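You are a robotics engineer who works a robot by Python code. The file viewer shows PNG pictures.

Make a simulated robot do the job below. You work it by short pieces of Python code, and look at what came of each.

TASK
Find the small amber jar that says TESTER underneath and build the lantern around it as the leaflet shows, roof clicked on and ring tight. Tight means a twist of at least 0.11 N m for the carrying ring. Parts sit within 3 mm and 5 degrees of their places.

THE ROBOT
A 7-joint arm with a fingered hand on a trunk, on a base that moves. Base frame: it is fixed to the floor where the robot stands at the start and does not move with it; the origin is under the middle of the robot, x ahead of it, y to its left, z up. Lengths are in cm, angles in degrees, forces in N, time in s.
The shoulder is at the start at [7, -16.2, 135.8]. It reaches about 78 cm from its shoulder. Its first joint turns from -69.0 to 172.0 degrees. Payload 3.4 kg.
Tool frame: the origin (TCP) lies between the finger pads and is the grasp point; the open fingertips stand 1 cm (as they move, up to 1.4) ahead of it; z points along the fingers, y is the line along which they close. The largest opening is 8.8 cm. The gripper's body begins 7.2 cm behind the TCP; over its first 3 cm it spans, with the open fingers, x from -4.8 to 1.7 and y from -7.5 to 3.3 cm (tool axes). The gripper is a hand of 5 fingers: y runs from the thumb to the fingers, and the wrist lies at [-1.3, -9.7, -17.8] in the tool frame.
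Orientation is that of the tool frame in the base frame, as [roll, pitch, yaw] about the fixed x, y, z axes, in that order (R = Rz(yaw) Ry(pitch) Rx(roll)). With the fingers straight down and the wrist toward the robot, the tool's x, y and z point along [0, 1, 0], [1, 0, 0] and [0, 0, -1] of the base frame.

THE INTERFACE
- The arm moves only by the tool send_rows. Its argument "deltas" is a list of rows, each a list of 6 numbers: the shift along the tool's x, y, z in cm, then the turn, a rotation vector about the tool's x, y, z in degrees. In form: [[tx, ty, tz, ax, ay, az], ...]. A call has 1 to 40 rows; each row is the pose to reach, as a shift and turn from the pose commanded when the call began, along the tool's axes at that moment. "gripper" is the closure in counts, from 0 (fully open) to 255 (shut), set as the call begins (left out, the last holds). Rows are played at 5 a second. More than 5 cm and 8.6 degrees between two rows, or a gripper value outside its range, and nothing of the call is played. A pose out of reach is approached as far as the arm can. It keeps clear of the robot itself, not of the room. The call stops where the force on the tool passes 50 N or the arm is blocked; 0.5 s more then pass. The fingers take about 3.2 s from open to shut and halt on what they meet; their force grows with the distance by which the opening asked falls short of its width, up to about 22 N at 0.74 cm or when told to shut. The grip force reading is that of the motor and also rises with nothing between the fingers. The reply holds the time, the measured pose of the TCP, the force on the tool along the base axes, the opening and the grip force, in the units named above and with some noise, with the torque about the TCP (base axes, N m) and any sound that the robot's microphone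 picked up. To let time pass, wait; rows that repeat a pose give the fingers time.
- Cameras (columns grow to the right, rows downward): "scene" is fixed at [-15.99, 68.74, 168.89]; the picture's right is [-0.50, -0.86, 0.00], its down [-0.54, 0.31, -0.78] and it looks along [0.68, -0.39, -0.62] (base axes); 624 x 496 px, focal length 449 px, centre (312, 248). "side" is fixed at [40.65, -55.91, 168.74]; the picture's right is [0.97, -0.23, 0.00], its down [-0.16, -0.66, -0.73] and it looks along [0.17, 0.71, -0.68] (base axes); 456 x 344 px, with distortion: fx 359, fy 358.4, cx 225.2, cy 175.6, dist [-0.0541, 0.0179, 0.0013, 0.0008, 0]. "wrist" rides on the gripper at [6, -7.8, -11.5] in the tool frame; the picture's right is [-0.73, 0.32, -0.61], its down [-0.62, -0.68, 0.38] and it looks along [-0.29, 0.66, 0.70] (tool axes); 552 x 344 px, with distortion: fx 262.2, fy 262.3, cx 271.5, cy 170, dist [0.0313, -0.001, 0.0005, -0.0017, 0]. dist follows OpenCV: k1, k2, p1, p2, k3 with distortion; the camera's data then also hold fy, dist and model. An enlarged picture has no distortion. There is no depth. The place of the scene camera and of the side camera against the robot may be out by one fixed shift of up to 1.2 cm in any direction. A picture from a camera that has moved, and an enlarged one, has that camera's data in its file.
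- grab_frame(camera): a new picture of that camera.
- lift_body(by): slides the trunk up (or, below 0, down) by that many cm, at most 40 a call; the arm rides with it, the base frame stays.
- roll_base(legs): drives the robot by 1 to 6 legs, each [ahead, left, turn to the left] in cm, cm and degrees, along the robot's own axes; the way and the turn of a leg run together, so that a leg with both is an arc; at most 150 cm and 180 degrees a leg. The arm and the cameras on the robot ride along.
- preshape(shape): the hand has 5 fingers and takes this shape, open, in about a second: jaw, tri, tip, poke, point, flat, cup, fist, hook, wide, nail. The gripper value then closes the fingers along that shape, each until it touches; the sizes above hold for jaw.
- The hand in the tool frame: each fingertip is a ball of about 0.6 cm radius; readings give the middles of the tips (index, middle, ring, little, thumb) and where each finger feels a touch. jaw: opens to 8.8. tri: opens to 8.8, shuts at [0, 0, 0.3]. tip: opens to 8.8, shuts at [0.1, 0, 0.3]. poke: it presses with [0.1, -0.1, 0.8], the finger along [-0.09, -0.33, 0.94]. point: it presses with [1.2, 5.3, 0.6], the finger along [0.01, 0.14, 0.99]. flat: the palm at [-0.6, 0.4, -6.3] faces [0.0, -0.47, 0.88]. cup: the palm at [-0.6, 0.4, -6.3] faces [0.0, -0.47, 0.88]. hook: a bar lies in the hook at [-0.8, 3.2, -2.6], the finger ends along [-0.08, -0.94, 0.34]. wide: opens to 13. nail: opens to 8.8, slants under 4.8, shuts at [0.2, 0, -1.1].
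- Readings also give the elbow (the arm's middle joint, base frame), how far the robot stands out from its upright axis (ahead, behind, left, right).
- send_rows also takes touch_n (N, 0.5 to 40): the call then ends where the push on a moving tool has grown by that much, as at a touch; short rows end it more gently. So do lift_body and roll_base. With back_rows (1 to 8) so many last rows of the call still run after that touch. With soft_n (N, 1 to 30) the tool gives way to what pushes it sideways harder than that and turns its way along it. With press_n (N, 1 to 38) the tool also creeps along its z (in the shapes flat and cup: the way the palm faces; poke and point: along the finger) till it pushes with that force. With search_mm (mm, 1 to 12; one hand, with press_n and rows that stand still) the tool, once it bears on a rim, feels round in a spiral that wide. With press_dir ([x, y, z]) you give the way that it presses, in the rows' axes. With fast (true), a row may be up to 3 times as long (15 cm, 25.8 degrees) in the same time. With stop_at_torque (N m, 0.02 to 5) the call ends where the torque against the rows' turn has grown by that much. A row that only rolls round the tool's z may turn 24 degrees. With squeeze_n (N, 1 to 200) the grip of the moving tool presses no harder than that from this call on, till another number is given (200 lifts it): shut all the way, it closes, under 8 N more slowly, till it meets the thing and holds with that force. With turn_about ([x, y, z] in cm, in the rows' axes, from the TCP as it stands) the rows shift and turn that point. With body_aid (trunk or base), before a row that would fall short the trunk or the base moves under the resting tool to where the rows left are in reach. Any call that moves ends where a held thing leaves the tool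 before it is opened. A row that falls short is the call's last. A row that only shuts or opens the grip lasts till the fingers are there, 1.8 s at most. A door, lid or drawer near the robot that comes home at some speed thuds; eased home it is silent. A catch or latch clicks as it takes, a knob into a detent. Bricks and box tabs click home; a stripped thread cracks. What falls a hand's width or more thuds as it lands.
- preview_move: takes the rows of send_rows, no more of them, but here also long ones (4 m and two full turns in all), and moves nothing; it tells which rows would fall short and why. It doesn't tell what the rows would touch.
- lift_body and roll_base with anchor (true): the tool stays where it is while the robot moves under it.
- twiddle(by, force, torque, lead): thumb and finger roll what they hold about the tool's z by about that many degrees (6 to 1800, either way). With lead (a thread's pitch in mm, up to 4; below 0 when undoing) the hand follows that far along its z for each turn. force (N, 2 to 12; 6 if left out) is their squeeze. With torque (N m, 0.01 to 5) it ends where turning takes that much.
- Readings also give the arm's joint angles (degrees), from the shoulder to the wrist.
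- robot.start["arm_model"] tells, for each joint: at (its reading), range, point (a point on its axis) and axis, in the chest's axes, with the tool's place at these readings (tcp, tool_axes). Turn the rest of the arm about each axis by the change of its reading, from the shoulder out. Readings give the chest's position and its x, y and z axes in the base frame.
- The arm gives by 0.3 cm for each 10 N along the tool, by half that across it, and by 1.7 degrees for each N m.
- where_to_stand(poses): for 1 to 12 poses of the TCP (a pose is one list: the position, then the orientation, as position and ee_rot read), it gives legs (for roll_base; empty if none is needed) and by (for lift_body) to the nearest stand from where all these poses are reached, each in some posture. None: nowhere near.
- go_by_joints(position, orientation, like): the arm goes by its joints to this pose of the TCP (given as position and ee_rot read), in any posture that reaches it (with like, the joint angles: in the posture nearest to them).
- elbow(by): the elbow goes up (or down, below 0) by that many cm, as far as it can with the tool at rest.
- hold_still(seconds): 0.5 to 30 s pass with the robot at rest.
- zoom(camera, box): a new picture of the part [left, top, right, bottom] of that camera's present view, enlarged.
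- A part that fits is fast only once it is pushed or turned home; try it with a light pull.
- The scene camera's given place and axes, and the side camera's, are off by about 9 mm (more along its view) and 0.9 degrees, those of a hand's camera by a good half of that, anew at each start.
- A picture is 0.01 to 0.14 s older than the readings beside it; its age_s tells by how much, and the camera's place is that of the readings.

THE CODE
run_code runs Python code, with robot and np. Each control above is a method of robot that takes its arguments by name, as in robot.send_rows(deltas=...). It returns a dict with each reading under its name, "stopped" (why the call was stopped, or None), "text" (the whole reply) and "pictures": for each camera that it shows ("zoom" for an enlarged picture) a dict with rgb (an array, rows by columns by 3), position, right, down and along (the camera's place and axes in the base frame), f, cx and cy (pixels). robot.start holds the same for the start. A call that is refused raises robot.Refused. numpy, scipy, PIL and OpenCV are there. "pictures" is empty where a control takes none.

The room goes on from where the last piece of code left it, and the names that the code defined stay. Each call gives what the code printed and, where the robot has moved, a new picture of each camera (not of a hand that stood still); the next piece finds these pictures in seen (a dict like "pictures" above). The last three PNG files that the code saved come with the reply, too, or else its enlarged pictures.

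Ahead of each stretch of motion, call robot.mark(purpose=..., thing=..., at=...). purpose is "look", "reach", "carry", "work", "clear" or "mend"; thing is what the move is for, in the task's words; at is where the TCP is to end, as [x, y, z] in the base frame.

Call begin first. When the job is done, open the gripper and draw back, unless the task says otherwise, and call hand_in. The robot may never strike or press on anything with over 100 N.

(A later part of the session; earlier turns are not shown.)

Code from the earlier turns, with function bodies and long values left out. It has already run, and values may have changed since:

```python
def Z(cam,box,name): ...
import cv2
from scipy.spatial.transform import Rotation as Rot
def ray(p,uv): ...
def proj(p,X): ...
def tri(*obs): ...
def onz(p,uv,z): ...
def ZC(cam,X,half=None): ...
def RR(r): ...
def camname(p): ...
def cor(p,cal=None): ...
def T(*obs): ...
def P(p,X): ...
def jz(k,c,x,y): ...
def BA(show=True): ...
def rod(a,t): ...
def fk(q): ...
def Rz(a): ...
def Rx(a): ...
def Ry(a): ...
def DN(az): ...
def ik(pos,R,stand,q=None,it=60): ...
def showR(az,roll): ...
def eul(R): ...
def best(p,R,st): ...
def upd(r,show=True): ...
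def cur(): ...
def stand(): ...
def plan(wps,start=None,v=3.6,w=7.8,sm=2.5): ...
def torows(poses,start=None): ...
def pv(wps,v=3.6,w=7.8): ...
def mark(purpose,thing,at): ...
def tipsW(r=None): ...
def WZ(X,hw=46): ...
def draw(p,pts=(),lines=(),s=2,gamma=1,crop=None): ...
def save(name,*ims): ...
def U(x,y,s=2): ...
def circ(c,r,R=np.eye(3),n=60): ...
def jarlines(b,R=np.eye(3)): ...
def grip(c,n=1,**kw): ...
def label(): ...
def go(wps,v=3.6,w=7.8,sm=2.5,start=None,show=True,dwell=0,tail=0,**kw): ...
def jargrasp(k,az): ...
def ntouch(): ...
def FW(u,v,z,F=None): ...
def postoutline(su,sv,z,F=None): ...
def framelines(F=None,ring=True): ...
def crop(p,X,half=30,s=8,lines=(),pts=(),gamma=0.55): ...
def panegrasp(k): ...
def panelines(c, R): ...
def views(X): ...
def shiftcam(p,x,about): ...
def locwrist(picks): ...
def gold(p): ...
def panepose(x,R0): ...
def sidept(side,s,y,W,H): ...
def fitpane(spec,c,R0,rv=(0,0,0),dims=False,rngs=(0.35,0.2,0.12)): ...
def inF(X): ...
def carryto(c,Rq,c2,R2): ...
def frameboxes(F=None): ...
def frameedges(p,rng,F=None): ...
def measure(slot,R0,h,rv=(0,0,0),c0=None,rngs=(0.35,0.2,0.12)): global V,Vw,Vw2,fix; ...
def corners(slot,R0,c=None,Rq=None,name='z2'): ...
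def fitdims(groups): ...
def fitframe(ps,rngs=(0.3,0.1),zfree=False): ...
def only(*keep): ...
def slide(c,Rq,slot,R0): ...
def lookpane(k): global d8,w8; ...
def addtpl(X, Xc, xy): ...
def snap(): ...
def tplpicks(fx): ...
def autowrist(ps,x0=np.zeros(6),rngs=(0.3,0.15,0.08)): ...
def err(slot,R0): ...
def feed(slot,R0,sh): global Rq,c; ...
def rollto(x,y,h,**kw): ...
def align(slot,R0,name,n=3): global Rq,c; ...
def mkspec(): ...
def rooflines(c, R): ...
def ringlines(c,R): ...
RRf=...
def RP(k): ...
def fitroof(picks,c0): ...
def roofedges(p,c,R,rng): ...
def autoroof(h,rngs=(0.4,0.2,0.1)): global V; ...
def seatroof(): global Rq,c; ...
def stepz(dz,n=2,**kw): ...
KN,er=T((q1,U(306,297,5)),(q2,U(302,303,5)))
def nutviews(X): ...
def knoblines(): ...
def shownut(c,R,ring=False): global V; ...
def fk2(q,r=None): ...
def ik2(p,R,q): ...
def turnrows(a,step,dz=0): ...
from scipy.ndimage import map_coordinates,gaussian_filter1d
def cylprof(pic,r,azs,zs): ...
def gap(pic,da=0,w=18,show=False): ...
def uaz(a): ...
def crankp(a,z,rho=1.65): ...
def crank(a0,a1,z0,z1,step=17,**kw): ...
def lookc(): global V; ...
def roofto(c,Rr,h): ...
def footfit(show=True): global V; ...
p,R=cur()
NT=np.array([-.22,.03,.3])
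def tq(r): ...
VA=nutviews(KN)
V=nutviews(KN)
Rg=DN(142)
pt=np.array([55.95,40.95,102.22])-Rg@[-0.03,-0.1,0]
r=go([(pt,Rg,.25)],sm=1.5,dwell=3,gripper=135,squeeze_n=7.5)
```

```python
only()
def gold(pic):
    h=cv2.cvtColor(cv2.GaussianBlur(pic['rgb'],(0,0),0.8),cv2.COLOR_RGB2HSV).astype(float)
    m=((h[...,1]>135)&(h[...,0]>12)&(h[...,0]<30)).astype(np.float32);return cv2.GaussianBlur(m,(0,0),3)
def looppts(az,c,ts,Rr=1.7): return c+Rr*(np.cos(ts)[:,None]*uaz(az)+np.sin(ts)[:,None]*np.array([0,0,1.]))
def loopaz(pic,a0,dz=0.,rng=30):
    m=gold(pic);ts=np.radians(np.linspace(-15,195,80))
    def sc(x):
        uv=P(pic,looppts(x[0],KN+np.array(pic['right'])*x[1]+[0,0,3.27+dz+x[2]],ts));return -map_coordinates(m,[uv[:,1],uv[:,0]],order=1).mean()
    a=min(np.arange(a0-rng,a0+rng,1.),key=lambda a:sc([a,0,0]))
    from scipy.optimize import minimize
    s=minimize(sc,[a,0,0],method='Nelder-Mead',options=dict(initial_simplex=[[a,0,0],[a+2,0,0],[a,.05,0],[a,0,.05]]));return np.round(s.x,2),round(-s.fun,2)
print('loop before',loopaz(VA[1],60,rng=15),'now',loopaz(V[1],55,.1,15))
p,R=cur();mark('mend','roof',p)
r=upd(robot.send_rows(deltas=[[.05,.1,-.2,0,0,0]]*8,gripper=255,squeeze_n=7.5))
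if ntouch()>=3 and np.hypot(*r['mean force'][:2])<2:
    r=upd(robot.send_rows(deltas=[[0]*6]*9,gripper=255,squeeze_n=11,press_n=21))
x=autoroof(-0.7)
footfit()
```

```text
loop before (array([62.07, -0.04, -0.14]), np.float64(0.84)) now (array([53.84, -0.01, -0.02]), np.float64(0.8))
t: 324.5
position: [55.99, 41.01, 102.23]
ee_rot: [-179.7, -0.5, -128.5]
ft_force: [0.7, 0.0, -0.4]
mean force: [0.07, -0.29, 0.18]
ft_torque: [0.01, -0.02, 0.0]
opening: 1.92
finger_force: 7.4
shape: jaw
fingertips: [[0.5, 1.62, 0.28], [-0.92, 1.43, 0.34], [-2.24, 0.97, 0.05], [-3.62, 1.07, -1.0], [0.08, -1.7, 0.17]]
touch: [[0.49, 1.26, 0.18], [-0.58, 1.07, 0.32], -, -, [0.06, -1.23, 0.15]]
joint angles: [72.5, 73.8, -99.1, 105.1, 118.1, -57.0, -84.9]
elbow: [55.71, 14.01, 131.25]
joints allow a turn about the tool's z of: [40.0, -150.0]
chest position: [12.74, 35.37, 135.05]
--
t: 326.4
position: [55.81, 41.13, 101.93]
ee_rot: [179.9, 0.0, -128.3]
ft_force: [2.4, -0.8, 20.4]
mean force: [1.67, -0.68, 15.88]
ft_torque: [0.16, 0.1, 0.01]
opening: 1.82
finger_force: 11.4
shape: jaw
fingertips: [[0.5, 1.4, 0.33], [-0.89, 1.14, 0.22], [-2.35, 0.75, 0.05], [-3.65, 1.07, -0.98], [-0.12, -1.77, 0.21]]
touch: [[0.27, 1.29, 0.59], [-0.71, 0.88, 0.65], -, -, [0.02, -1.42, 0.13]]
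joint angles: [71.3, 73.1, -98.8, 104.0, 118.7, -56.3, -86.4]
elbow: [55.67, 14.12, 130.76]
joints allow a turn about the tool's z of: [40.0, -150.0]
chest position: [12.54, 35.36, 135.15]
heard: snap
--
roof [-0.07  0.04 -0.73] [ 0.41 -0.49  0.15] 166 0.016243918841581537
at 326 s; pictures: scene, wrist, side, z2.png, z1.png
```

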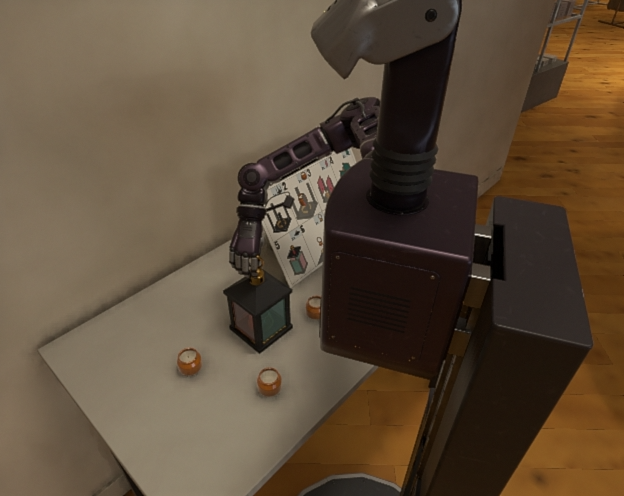

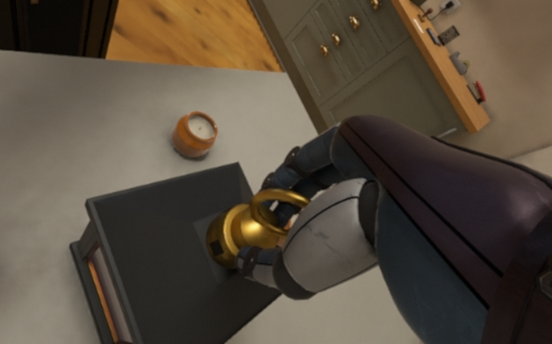

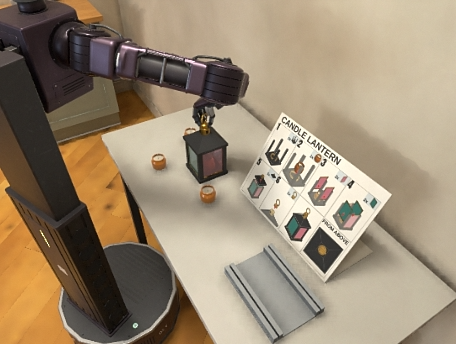

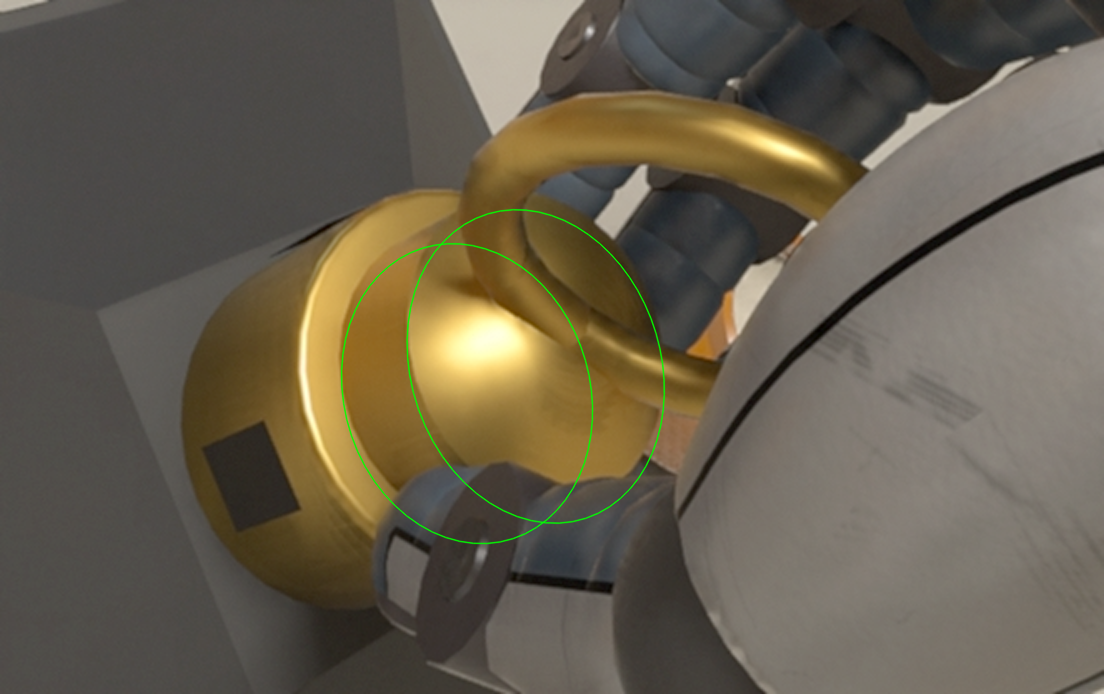

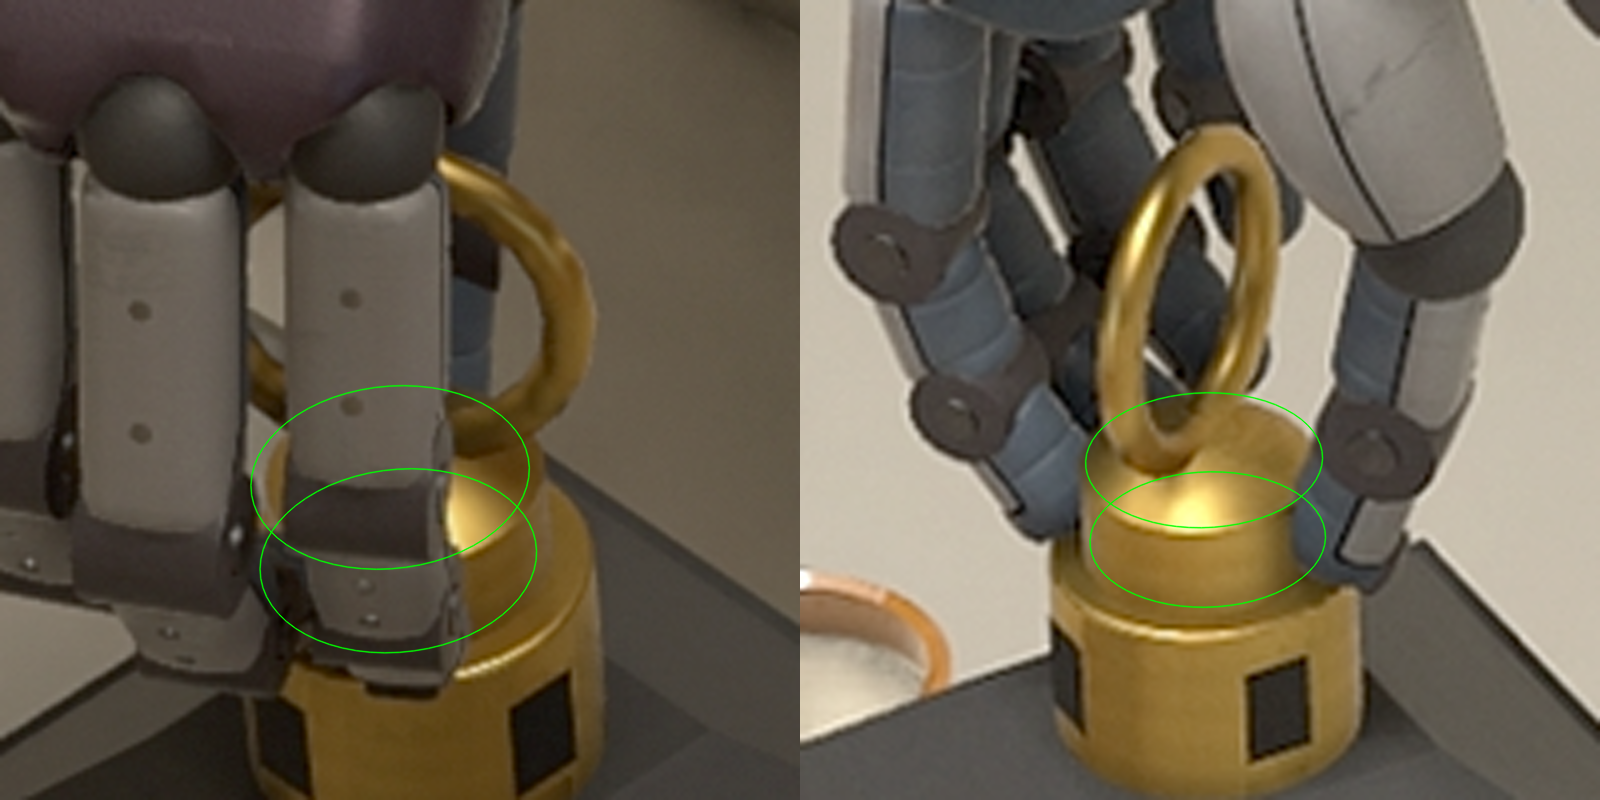

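```python
only()
p,R=cur();mark('work','roof',p+[0,0,.4])
r=upd(robot.send_rows(deltas=[[0,0,-1.05*s,0,0,0] for s in(.35,.7,1)]))
x=autoroof(-0.72)
f1=r['ft_force'][2]
r=stepz(float(np.clip((f1+5.5)/22,0.1,0.4)),2)
print(r['fingertips'],r['touch'])
x=autoroof(-0.72)
footfit();only('z1')
```

```text
t: 327.3
position: [56.06, 41.11, 102.06]
ee_rot: [-179.8, -0.4, -128.4]
ft_force: [1.4, -0.5, 0.8]
ft_torque: [0.04, -0.01, 0.02]
opening: 1.7
finger_force: 11.0
shape: jaw
fingertips: [[0.51, 1.46, 0.36], [-0.89, 1.21, 0.26], [-2.35, 0.75, 0.05], [-3.65, 1.07, -0.98], [-0.12, -1.77, 0.21]]
touch: [[0.41, 1.1, 0.32], [-0.59, 0.88, 0.27], -, -, [0.0, -1.37, 0.24]]
joint angles: [71.7, 73.4, -98.6, 104.6, 118.1, -56.8, -85.3]
elbow: [55.66, 13.85, 131.11]
joints allow a turn about the tool's z of: [40.0, -150.0]
chest position: [12.72, 35.44, 134.98]
--
roof [-0.01  0.02 -0.73] [ 0.54 -0.51  0.23] 162 0.020078491474069197
0.29 [55.93, 40.92, 102.24] [2.1, 1.0, -0.8] [1.62, 0.41, -0.14] None None
[[0.51, 1.46, 0.36], [-0.89, 1.21, 0.26], [-2.35, 0.75, 0.05], [-3.65, 1.07, -0.98], [-0.02, -1.71, 0.23]] [[0.35, 1.19, 0.31], [-0.69, 0.92, 0.34], None, None, [0.03, -1.31, 0.26]]
roof [-0.01  0.01 -0.73] [ 0.46 -0.5   0.16] 162 0.022298759262990107
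at 329 s; pictures: scene, wrist, side, z1.png
```

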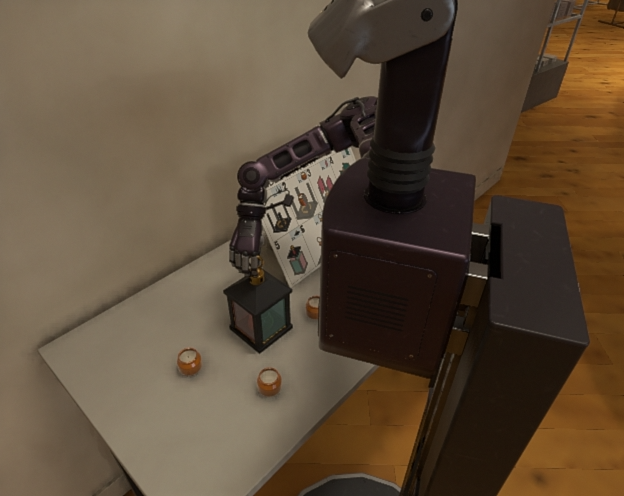

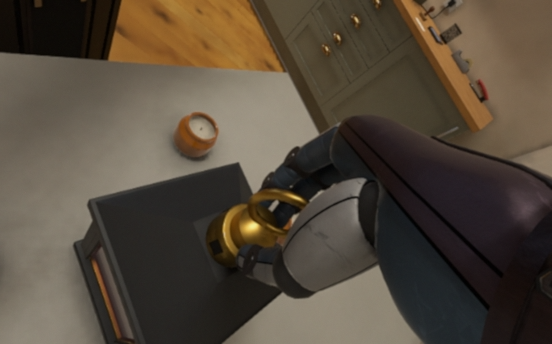

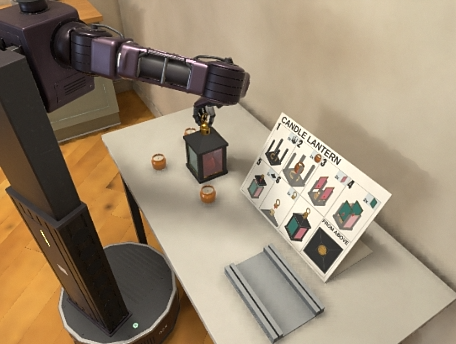

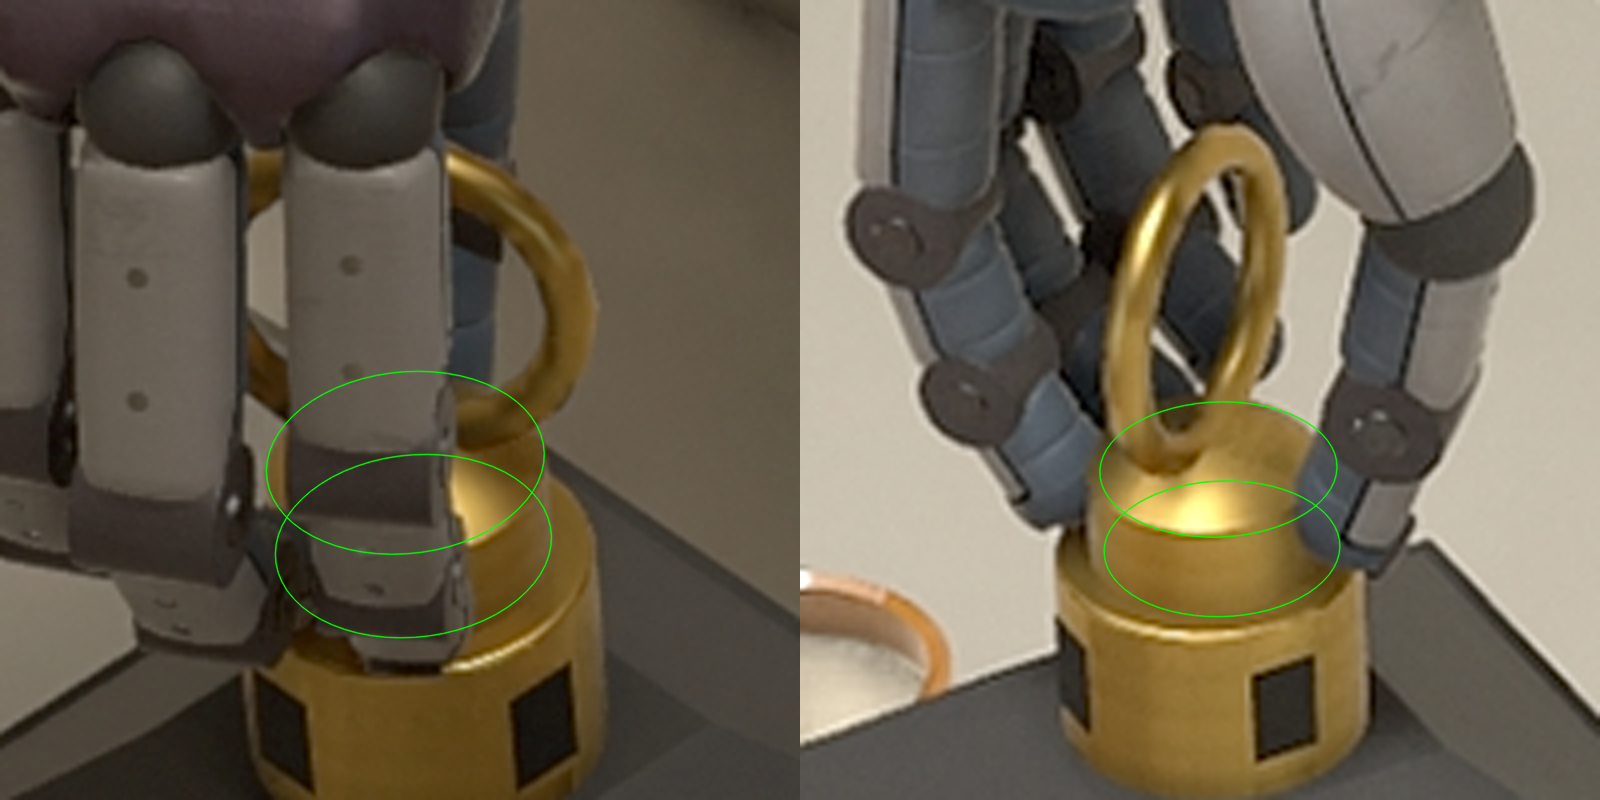

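```python
only()
p,R=cur();mark('work','roof',p+[0,0,.25])
r=stepz(0.26,2,gripper=255,squeeze_n=13)
print(r['fingertips'],r['touch'])
x=autoroof(-0.72)
footfit();only('z1');print(loopaz(V[1],55,0,15))
```

```text
0.26 [55.75, 40.98, 102.54] [-0.2, 0.2, -0.5] [-0.11, 0.19, -0.23] pop None
[[0.57, 1.61, 0.39], [-0.98, 1.24, 0.35], [-2.35, 0.75, 0.05], [-3.65, 1.07, -0.98], [-0.12, -1.62, 0.23]] [[0.4, 1.24, 0.3], [-0.71, 0.99, 0.29], None, None, [0.0, -1.2, 0.17]]
roof [-0.01 -0.01 -0.3 ] [-0.27 -2.67 -0.56] 161 0.018188446196322847
(array([75.56,  0.15, -3.56]), np.float64(0.98))
at 330 s; pictures: scene, wrist, side, z1.png
```

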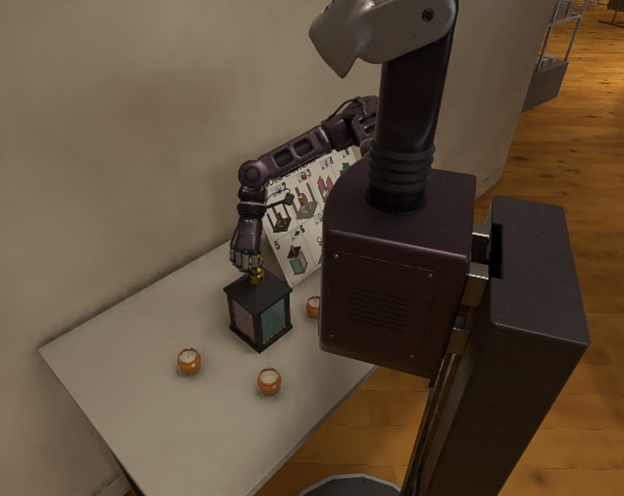

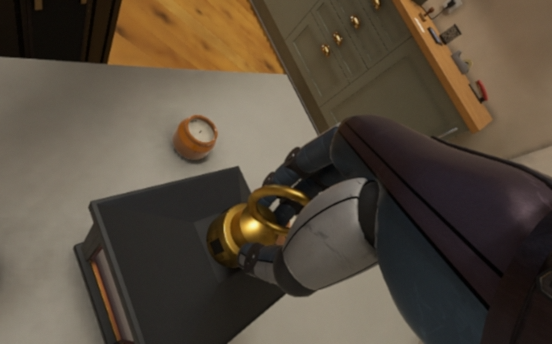

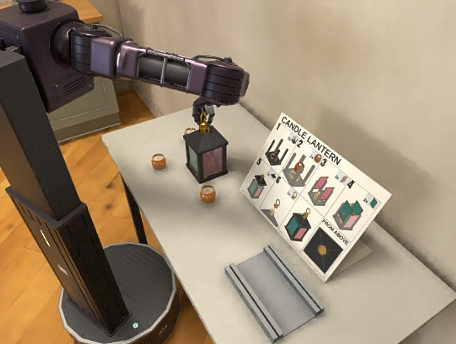

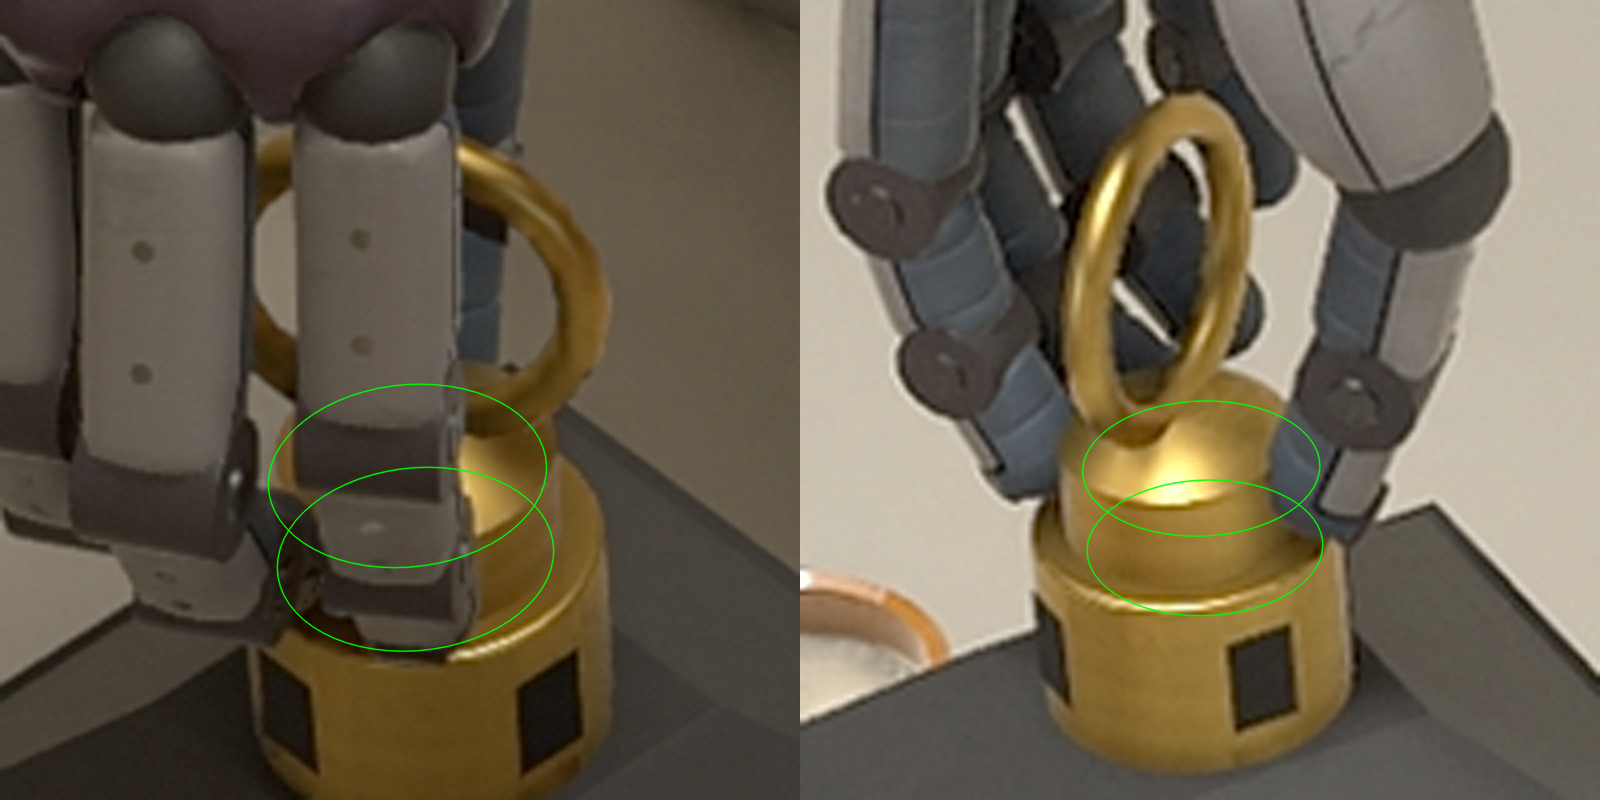

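```python
only()
c2,R2=x
p,R=cur();pt,Rt=roofto(c2,R2,1.8);mark('mend','roof',pt)
r=go([(p+[0,0,.6],R,.5),(pt,Rt,.6)],sm=1.5,gripper=255,squeeze_n=7.8)
c2,R2=autoroof(1.8)
V=nutviews(KN+[0,0,2.5])
save('z2',crop(V[0],KN+[0,0,4.5],100,4,gamma=.7)[0],crop(V[1],KN+[0,0,4.5],80,5,gamma=.7)[0])
c2,R2=autoroof(1.8)
```

```text
t: 331.5
position: [56.15, 40.98, 104.83]
ee_rot: [178.3, -1.5, -128.0]
ft_force: [-1.1, -0.1, -1.4]
ft_torque: [-0.04, 0.0, 0.05]
opening: 1.73
finger_force: 8.1
shape: jaw
fingertips: [[0.44, 1.51, 0.31], [-0.93, 1.17, 0.27], [-2.35, 0.75, 0.05], [-3.65, 1.07, -0.98], [-0.18, -1.78, 0.18]]
touch: [[0.45, 1.05, 0.32], [-0.61, 0.93, 0.26], -, -, [0.03, -1.36, 0.24]]
joint angles: [73.7, 74.5, -96.2, 104.6, 121.3, -62.0, -84.9]
elbow: [55.65, 13.55, 131.5]
joints allow a turn about the tool's z of: [50.0, -140.0]
chest position: [12.78, 35.35, 134.99]
--
roof [0.25 0.07 1.93] [ 1.5  -1.39 -0.07] 154 0.017374319127088537
roof [0.25 0.07 1.93] [ 1.51 -1.37 -0.06] 153 0.015424678018198535
at 332 s; pictures: scene, wrist, side, z2.png, z1.png
```

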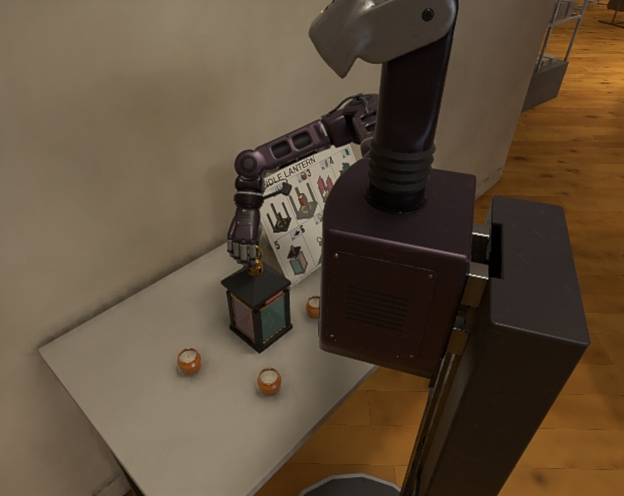

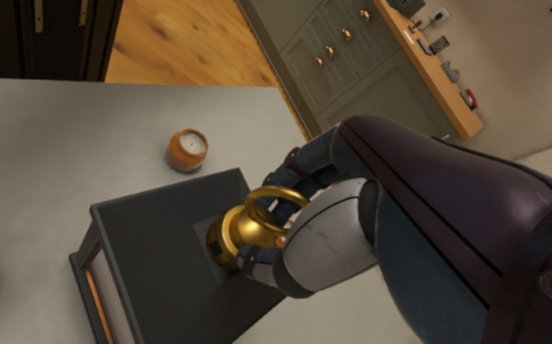

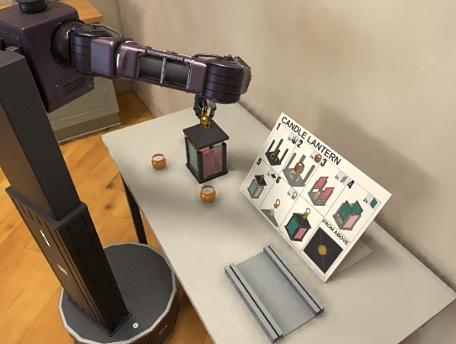

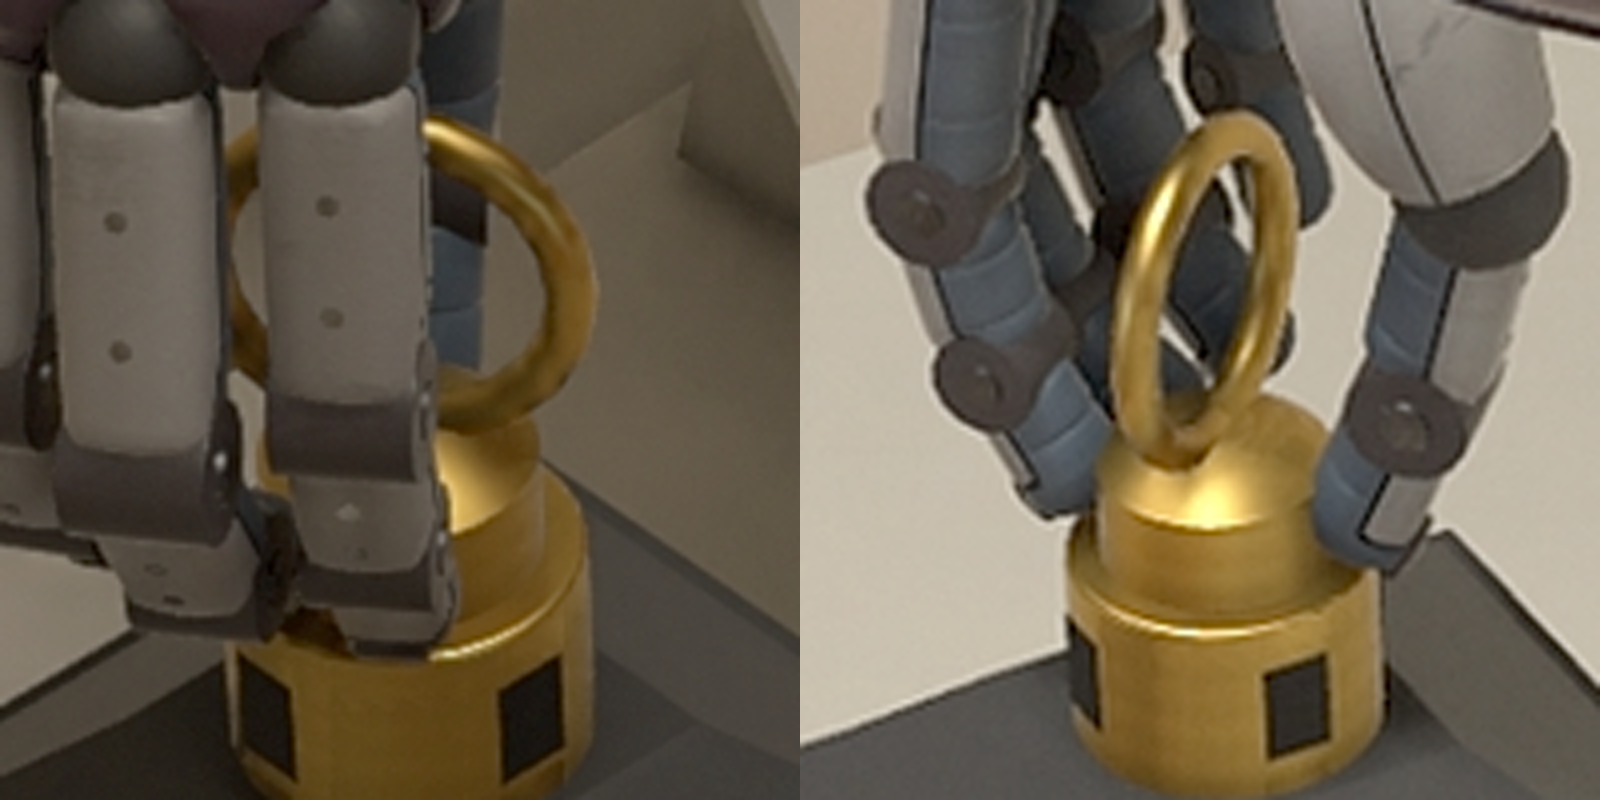

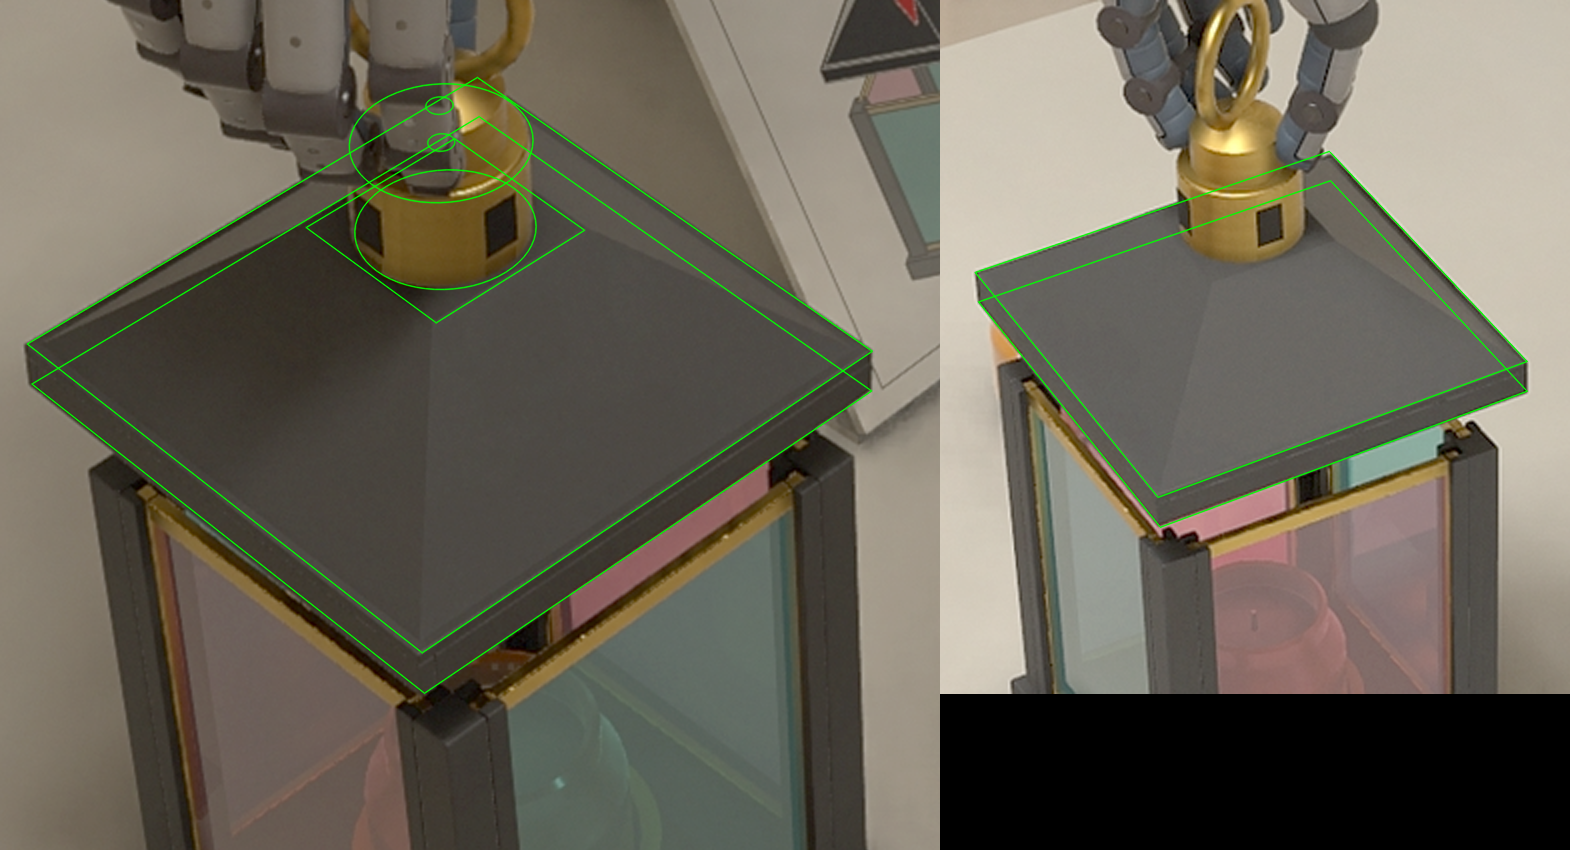

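```python
only()
RRs=RRf@Rot.from_rotvec([0.4,-0.45,0.1],degrees=True).as_matrix()
pt,Rt=roofto(c2,R2,0.2)
mark('mend','roof',pt-[0,0,.8])
r=go([(pt,Rt,.45)],sm=1.5,show=False)
c2,R2=autoroof(0.2)
e=inF(c2);ang=np.degrees(Rot.from_matrix(RRs.T@R2).as_rotvec())
print(e,ang,r['ft_force'])
if np.abs(e[:2]).max()<0.2 and np.abs(ang).max()<1.2:
    pt,Rt=roofto(c2,R2,0.03);pe,_=roofto(c2,R2,-0.95)
    r=go([(pt,Rt,.1),(pe,Rt,.13)],sm=1.,touch_n=3)
    c2,R2=autoroof(-0.55)
```

```text
roof [0.04 0.03 0.09] [ 1.16 -0.19  1.93] 159 0.0195915243436724
[0.04 0.03 0.09] [0.77 0.27 1.83] [0.7, -0.4, -3.1]
at 333 s; pictures: scene, wrist, side, z1.png
```

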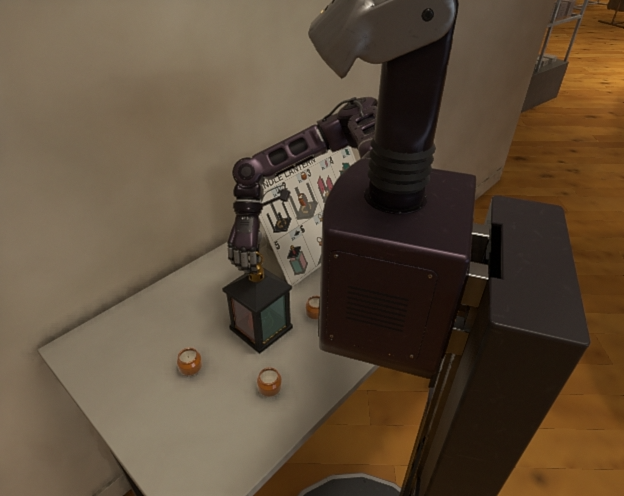

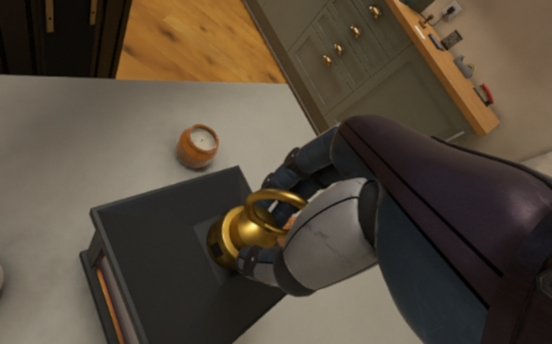

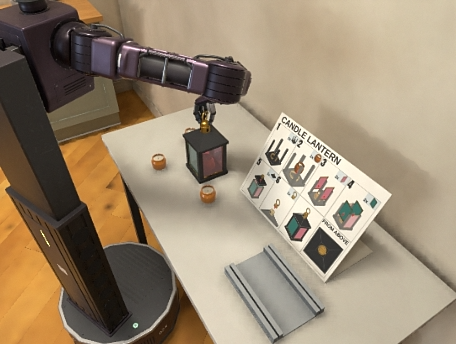

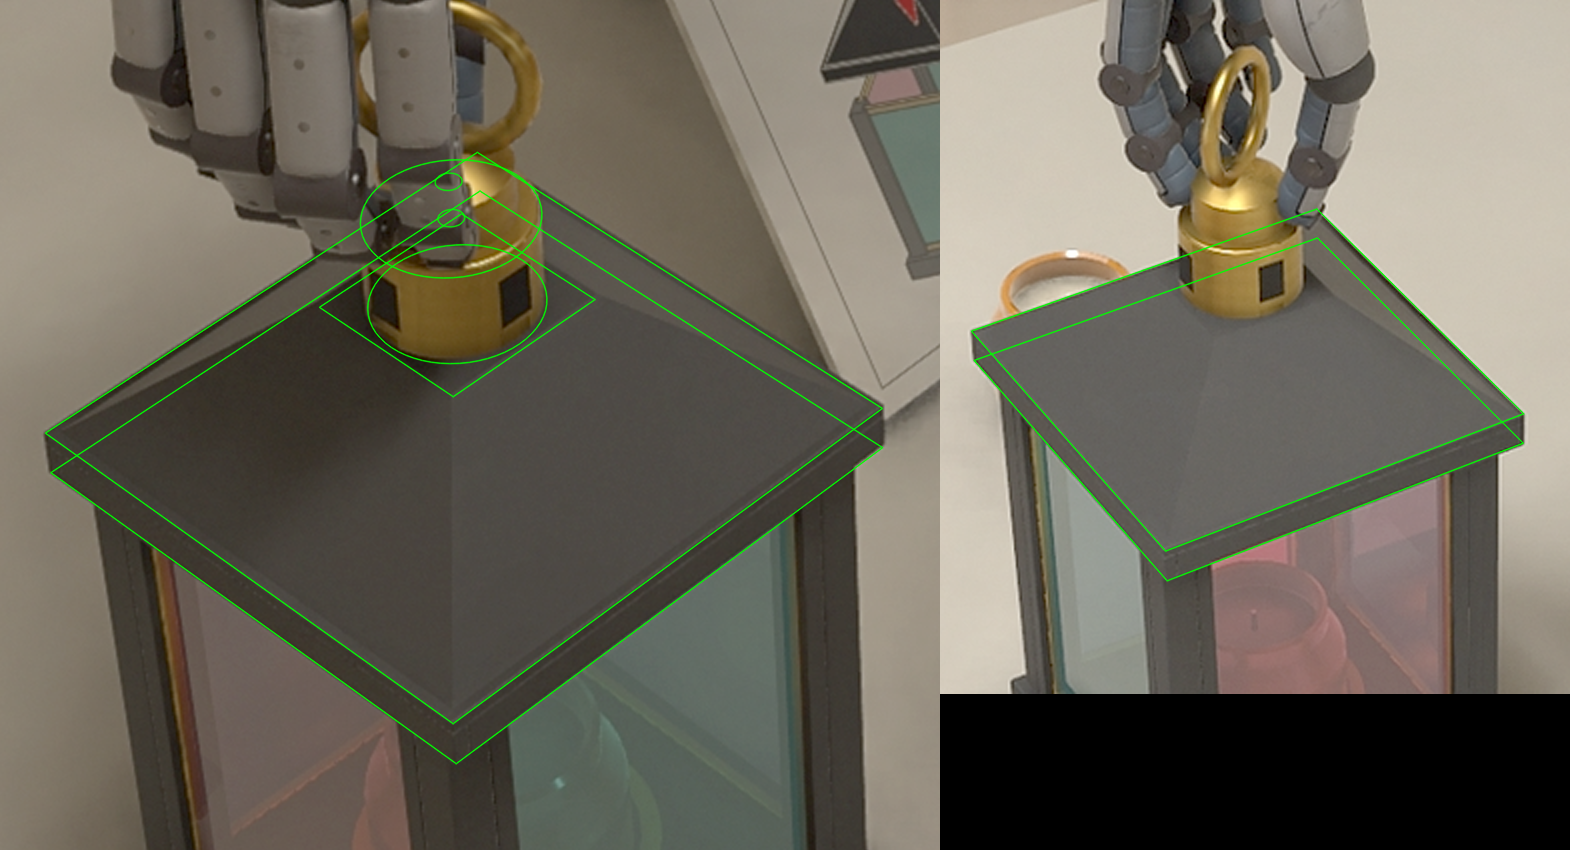

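```python
only()
c2,R2=autoroof(0.1)
pt,Rt=roofto(c2,R2,0.06);pe,_=roofto(c2,R2,-0.95)
mark('mend','roof',pe+[0,0,.3])
r=go([(pt,Rt,.1),(pe,Rt,.13)],w=1.,sm=1.,touch_n=3)
c2,R2=autoroof(-0.55)
```

```text
roof [0.04 0.03 0.09] [ 1.17 -0.2   1.93] 160 0.019161018143566754
t: 336.1
position: [55.99, 41.05, 102.27]
ee_rot: [179.5, -3.2, -129.3]
ft_force: [-1.1, -1.5, 0.6]
ft_torque: [0.01, 0.02, 0.03]
opening: 1.56
finger_force: 8.4
shape: jaw
fingertips: [[0.49, 1.48, 0.3], [-0.93, 1.17, 0.27], [-2.35, 0.75, 0.05], [-3.65, 1.07, -0.98], [-0.13, -1.81, 0.32]]
touch: [[0.41, 1.1, 0.31], [-0.64, 0.96, 0.24], -, -, [0.05, -1.41, 0.27]]
joint angles: [70.8, 72.3, -97.1, 102.5, 119.4, -59.6, -83.8]
elbow: [55.72, 14.47, 130.7]
joints allow a turn about the tool's z of: [50.0, -140.0]
chest position: [12.74, 35.36, 134.99]
stopped in row 11: the force on the tool changed by as much as was asked; the commanded pose now lies on the row's line, as far along as the tool got
--
roof [-0.01 -0.01 -0.6 ] [ 0.47 -0.4  -0.41] 161 0.01666353195295202
at 336 s; pictures: scene, wrist, side, z1.png
```

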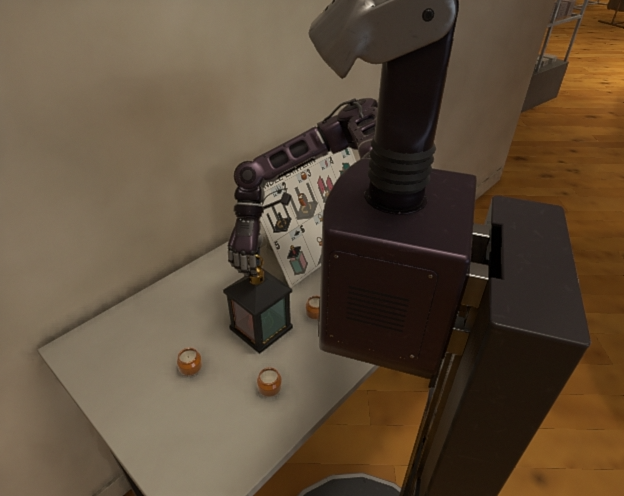

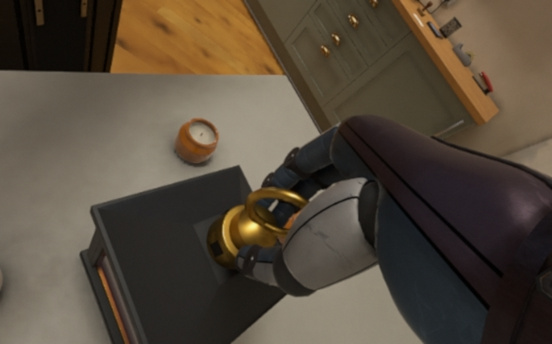

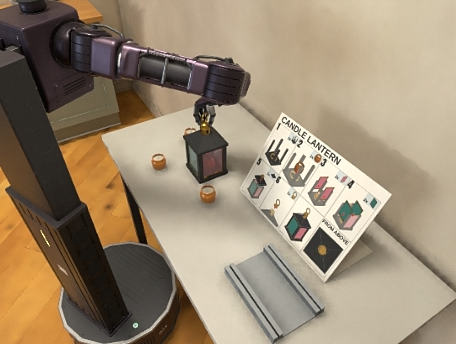

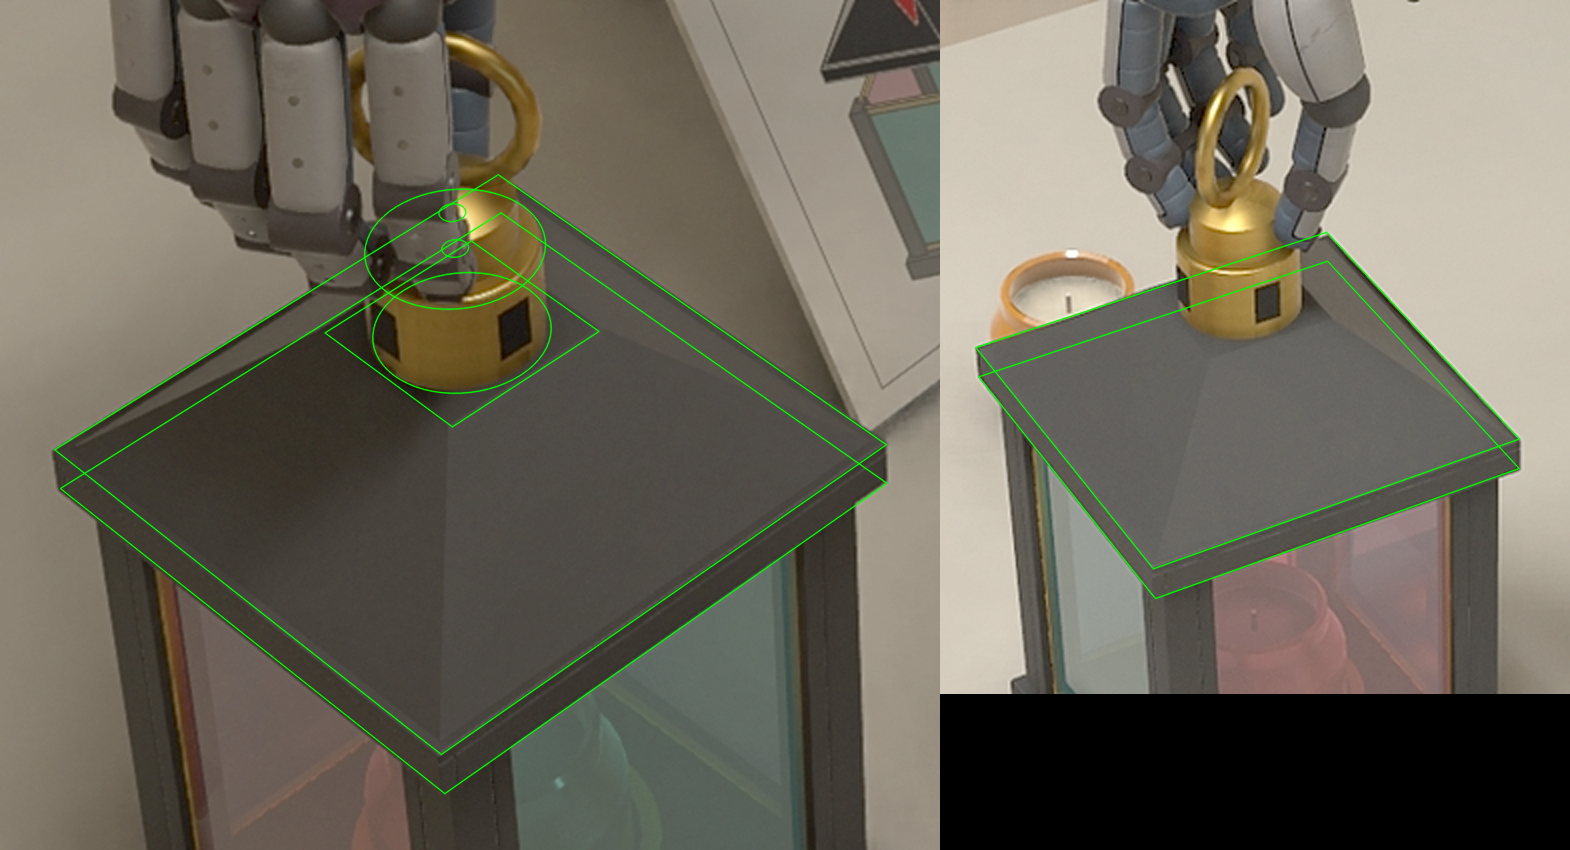

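```python
only()
p,R=cur();mark('mend','roof',p-[0,0,.3])
dn=R.T@np.array([0,0,-1.])
r=upd(robot.send_rows(deltas=[[0]*6]*9,gripper=255,squeeze_n=11,press_n=22,press_dir=[float(a) for a in dn]))
x=autoroof(-0.72)
if r.get('heard')=='snap' or 'snap' in r['text']:
    mark('work','roof',p)
    up=r['ft_force'][2]/18.5
    r=upd(robot.send_rows(deltas=[[float(a) for a in -dn*up*s]+[0,0,0] for s in(.35,.7,1)]))
    f1=r['ft_force'][2]
    r=upd(robot.send_rows(deltas=[[float(a) for a in -dn*0.045*(k+1)]+[0,0,0] for k in range(12)],touch_n=float(np.clip(f1+4.5,2,6))))
    x=autoroof(-0.72)
footfit();only('z1')
```

```text
t: 338.0
position: [55.92, 41.09, 101.82]
ee_rot: [179.3, -3.0, -129.4]
ft_force: [1.0, -1.6, 20.3]
mean force: [0.72, -0.29, 15.13]
ft_torque: [0.12, 0.11, 0.02]
opening: 1.83
finger_force: 11.3
shape: jaw
fingertips: [[0.46, 1.39, 0.3], [-0.86, 1.1, 0.2], [-2.35, 0.75, 0.05], [-3.65, 1.07, -0.98], [-0.24, -1.75, 0.19]]
touch: [[0.26, 1.23, 0.62], [-0.78, 0.83, 0.51], -, -, [-0.06, -1.44, 0.25]]
joint angles: [69.8, 72.0, -96.8, 101.7, 119.9, -59.0, -85.1]
elbow: [55.8, 14.72, 130.25]
joints allow a turn about the tool's z of: [50.0, -140.0]
chest position: [12.49, 35.42, 135.03]
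heard: snap
--
roof [-0.01 -0.01 -0.72] [ 0.45 -0.47 -0.32] 161 0.014652695542752342
t: 338.9
position: [56.03, 40.99, 101.96]
ee_rot: [179.6, -3.3, -129.5]
ft_force: [0.5, 1.5, -4.4]
ft_torque: [0.01, 0.07, 0.02]
opening: 1.68
finger_force: 10.6
shape: jaw
fingertips: [[0.61, 1.49, 0.41], [-0.93, 1.18, 0.27], [-2.35, 0.75, 0.05], [-3.65, 1.07, -0.98], [-0.15, -1.7, 0.06]]
touch: [[0.53, 1.19, 0.29], [-0.56, 0.88, 0.28], -, -, [-0.13, -1.28, 0.19]]
joint angles: [70.2, 72.5, -96.5, 102.6, 119.2, -59.7, -83.9]
elbow: [55.98, 14.53, 130.68]
joints allow a turn about the tool's z of: [50.0, -140.0]
chest position: [12.8, 35.49, 135.09]
--
t: 339.9
position: [56.01, 41.02, 101.94]
ee_rot: [179.6, -3.3, -129.5]
ft_force: [2.0, 1.5, -3.9]
ft_torque: [0.01, 0.02, 0.02]
opening: 1.69
finger_force: 11.3
shape: jaw
fingertips: [[0.62, 1.46, 0.29], [-0.93, 1.18, 0.27], [-2.35, 0.75, 0.05], [-3.65, 1.07, -0.98], [-0.15, -1.7, 0.06]]
touch: [[0.39, 1.1, 0.27], [-0.58, 0.88, 0.32], -, -, [-0.03, -1.3, 0.13]]
joint angles: [70.1, 72.4, -96.5, 102.6, 119.2, -59.5, -83.8]
elbow: [55.76, 14.42, 130.92]
joints allow a turn about the tool's z of: [50.0, -140.0]
chest position: [12.82, 35.47, 135.13]
stopped in row 3: the force on the tool changed by as much as was asked; the commanded pose now lies on the row's line, as far along as the tool got
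--
roof [-0.01  0.01 -0.73] [ 0.49 -0.51 -0.34] 161 0.021188992963628542
at 340 s; pictures: scene, wrist, side, z1.png
```

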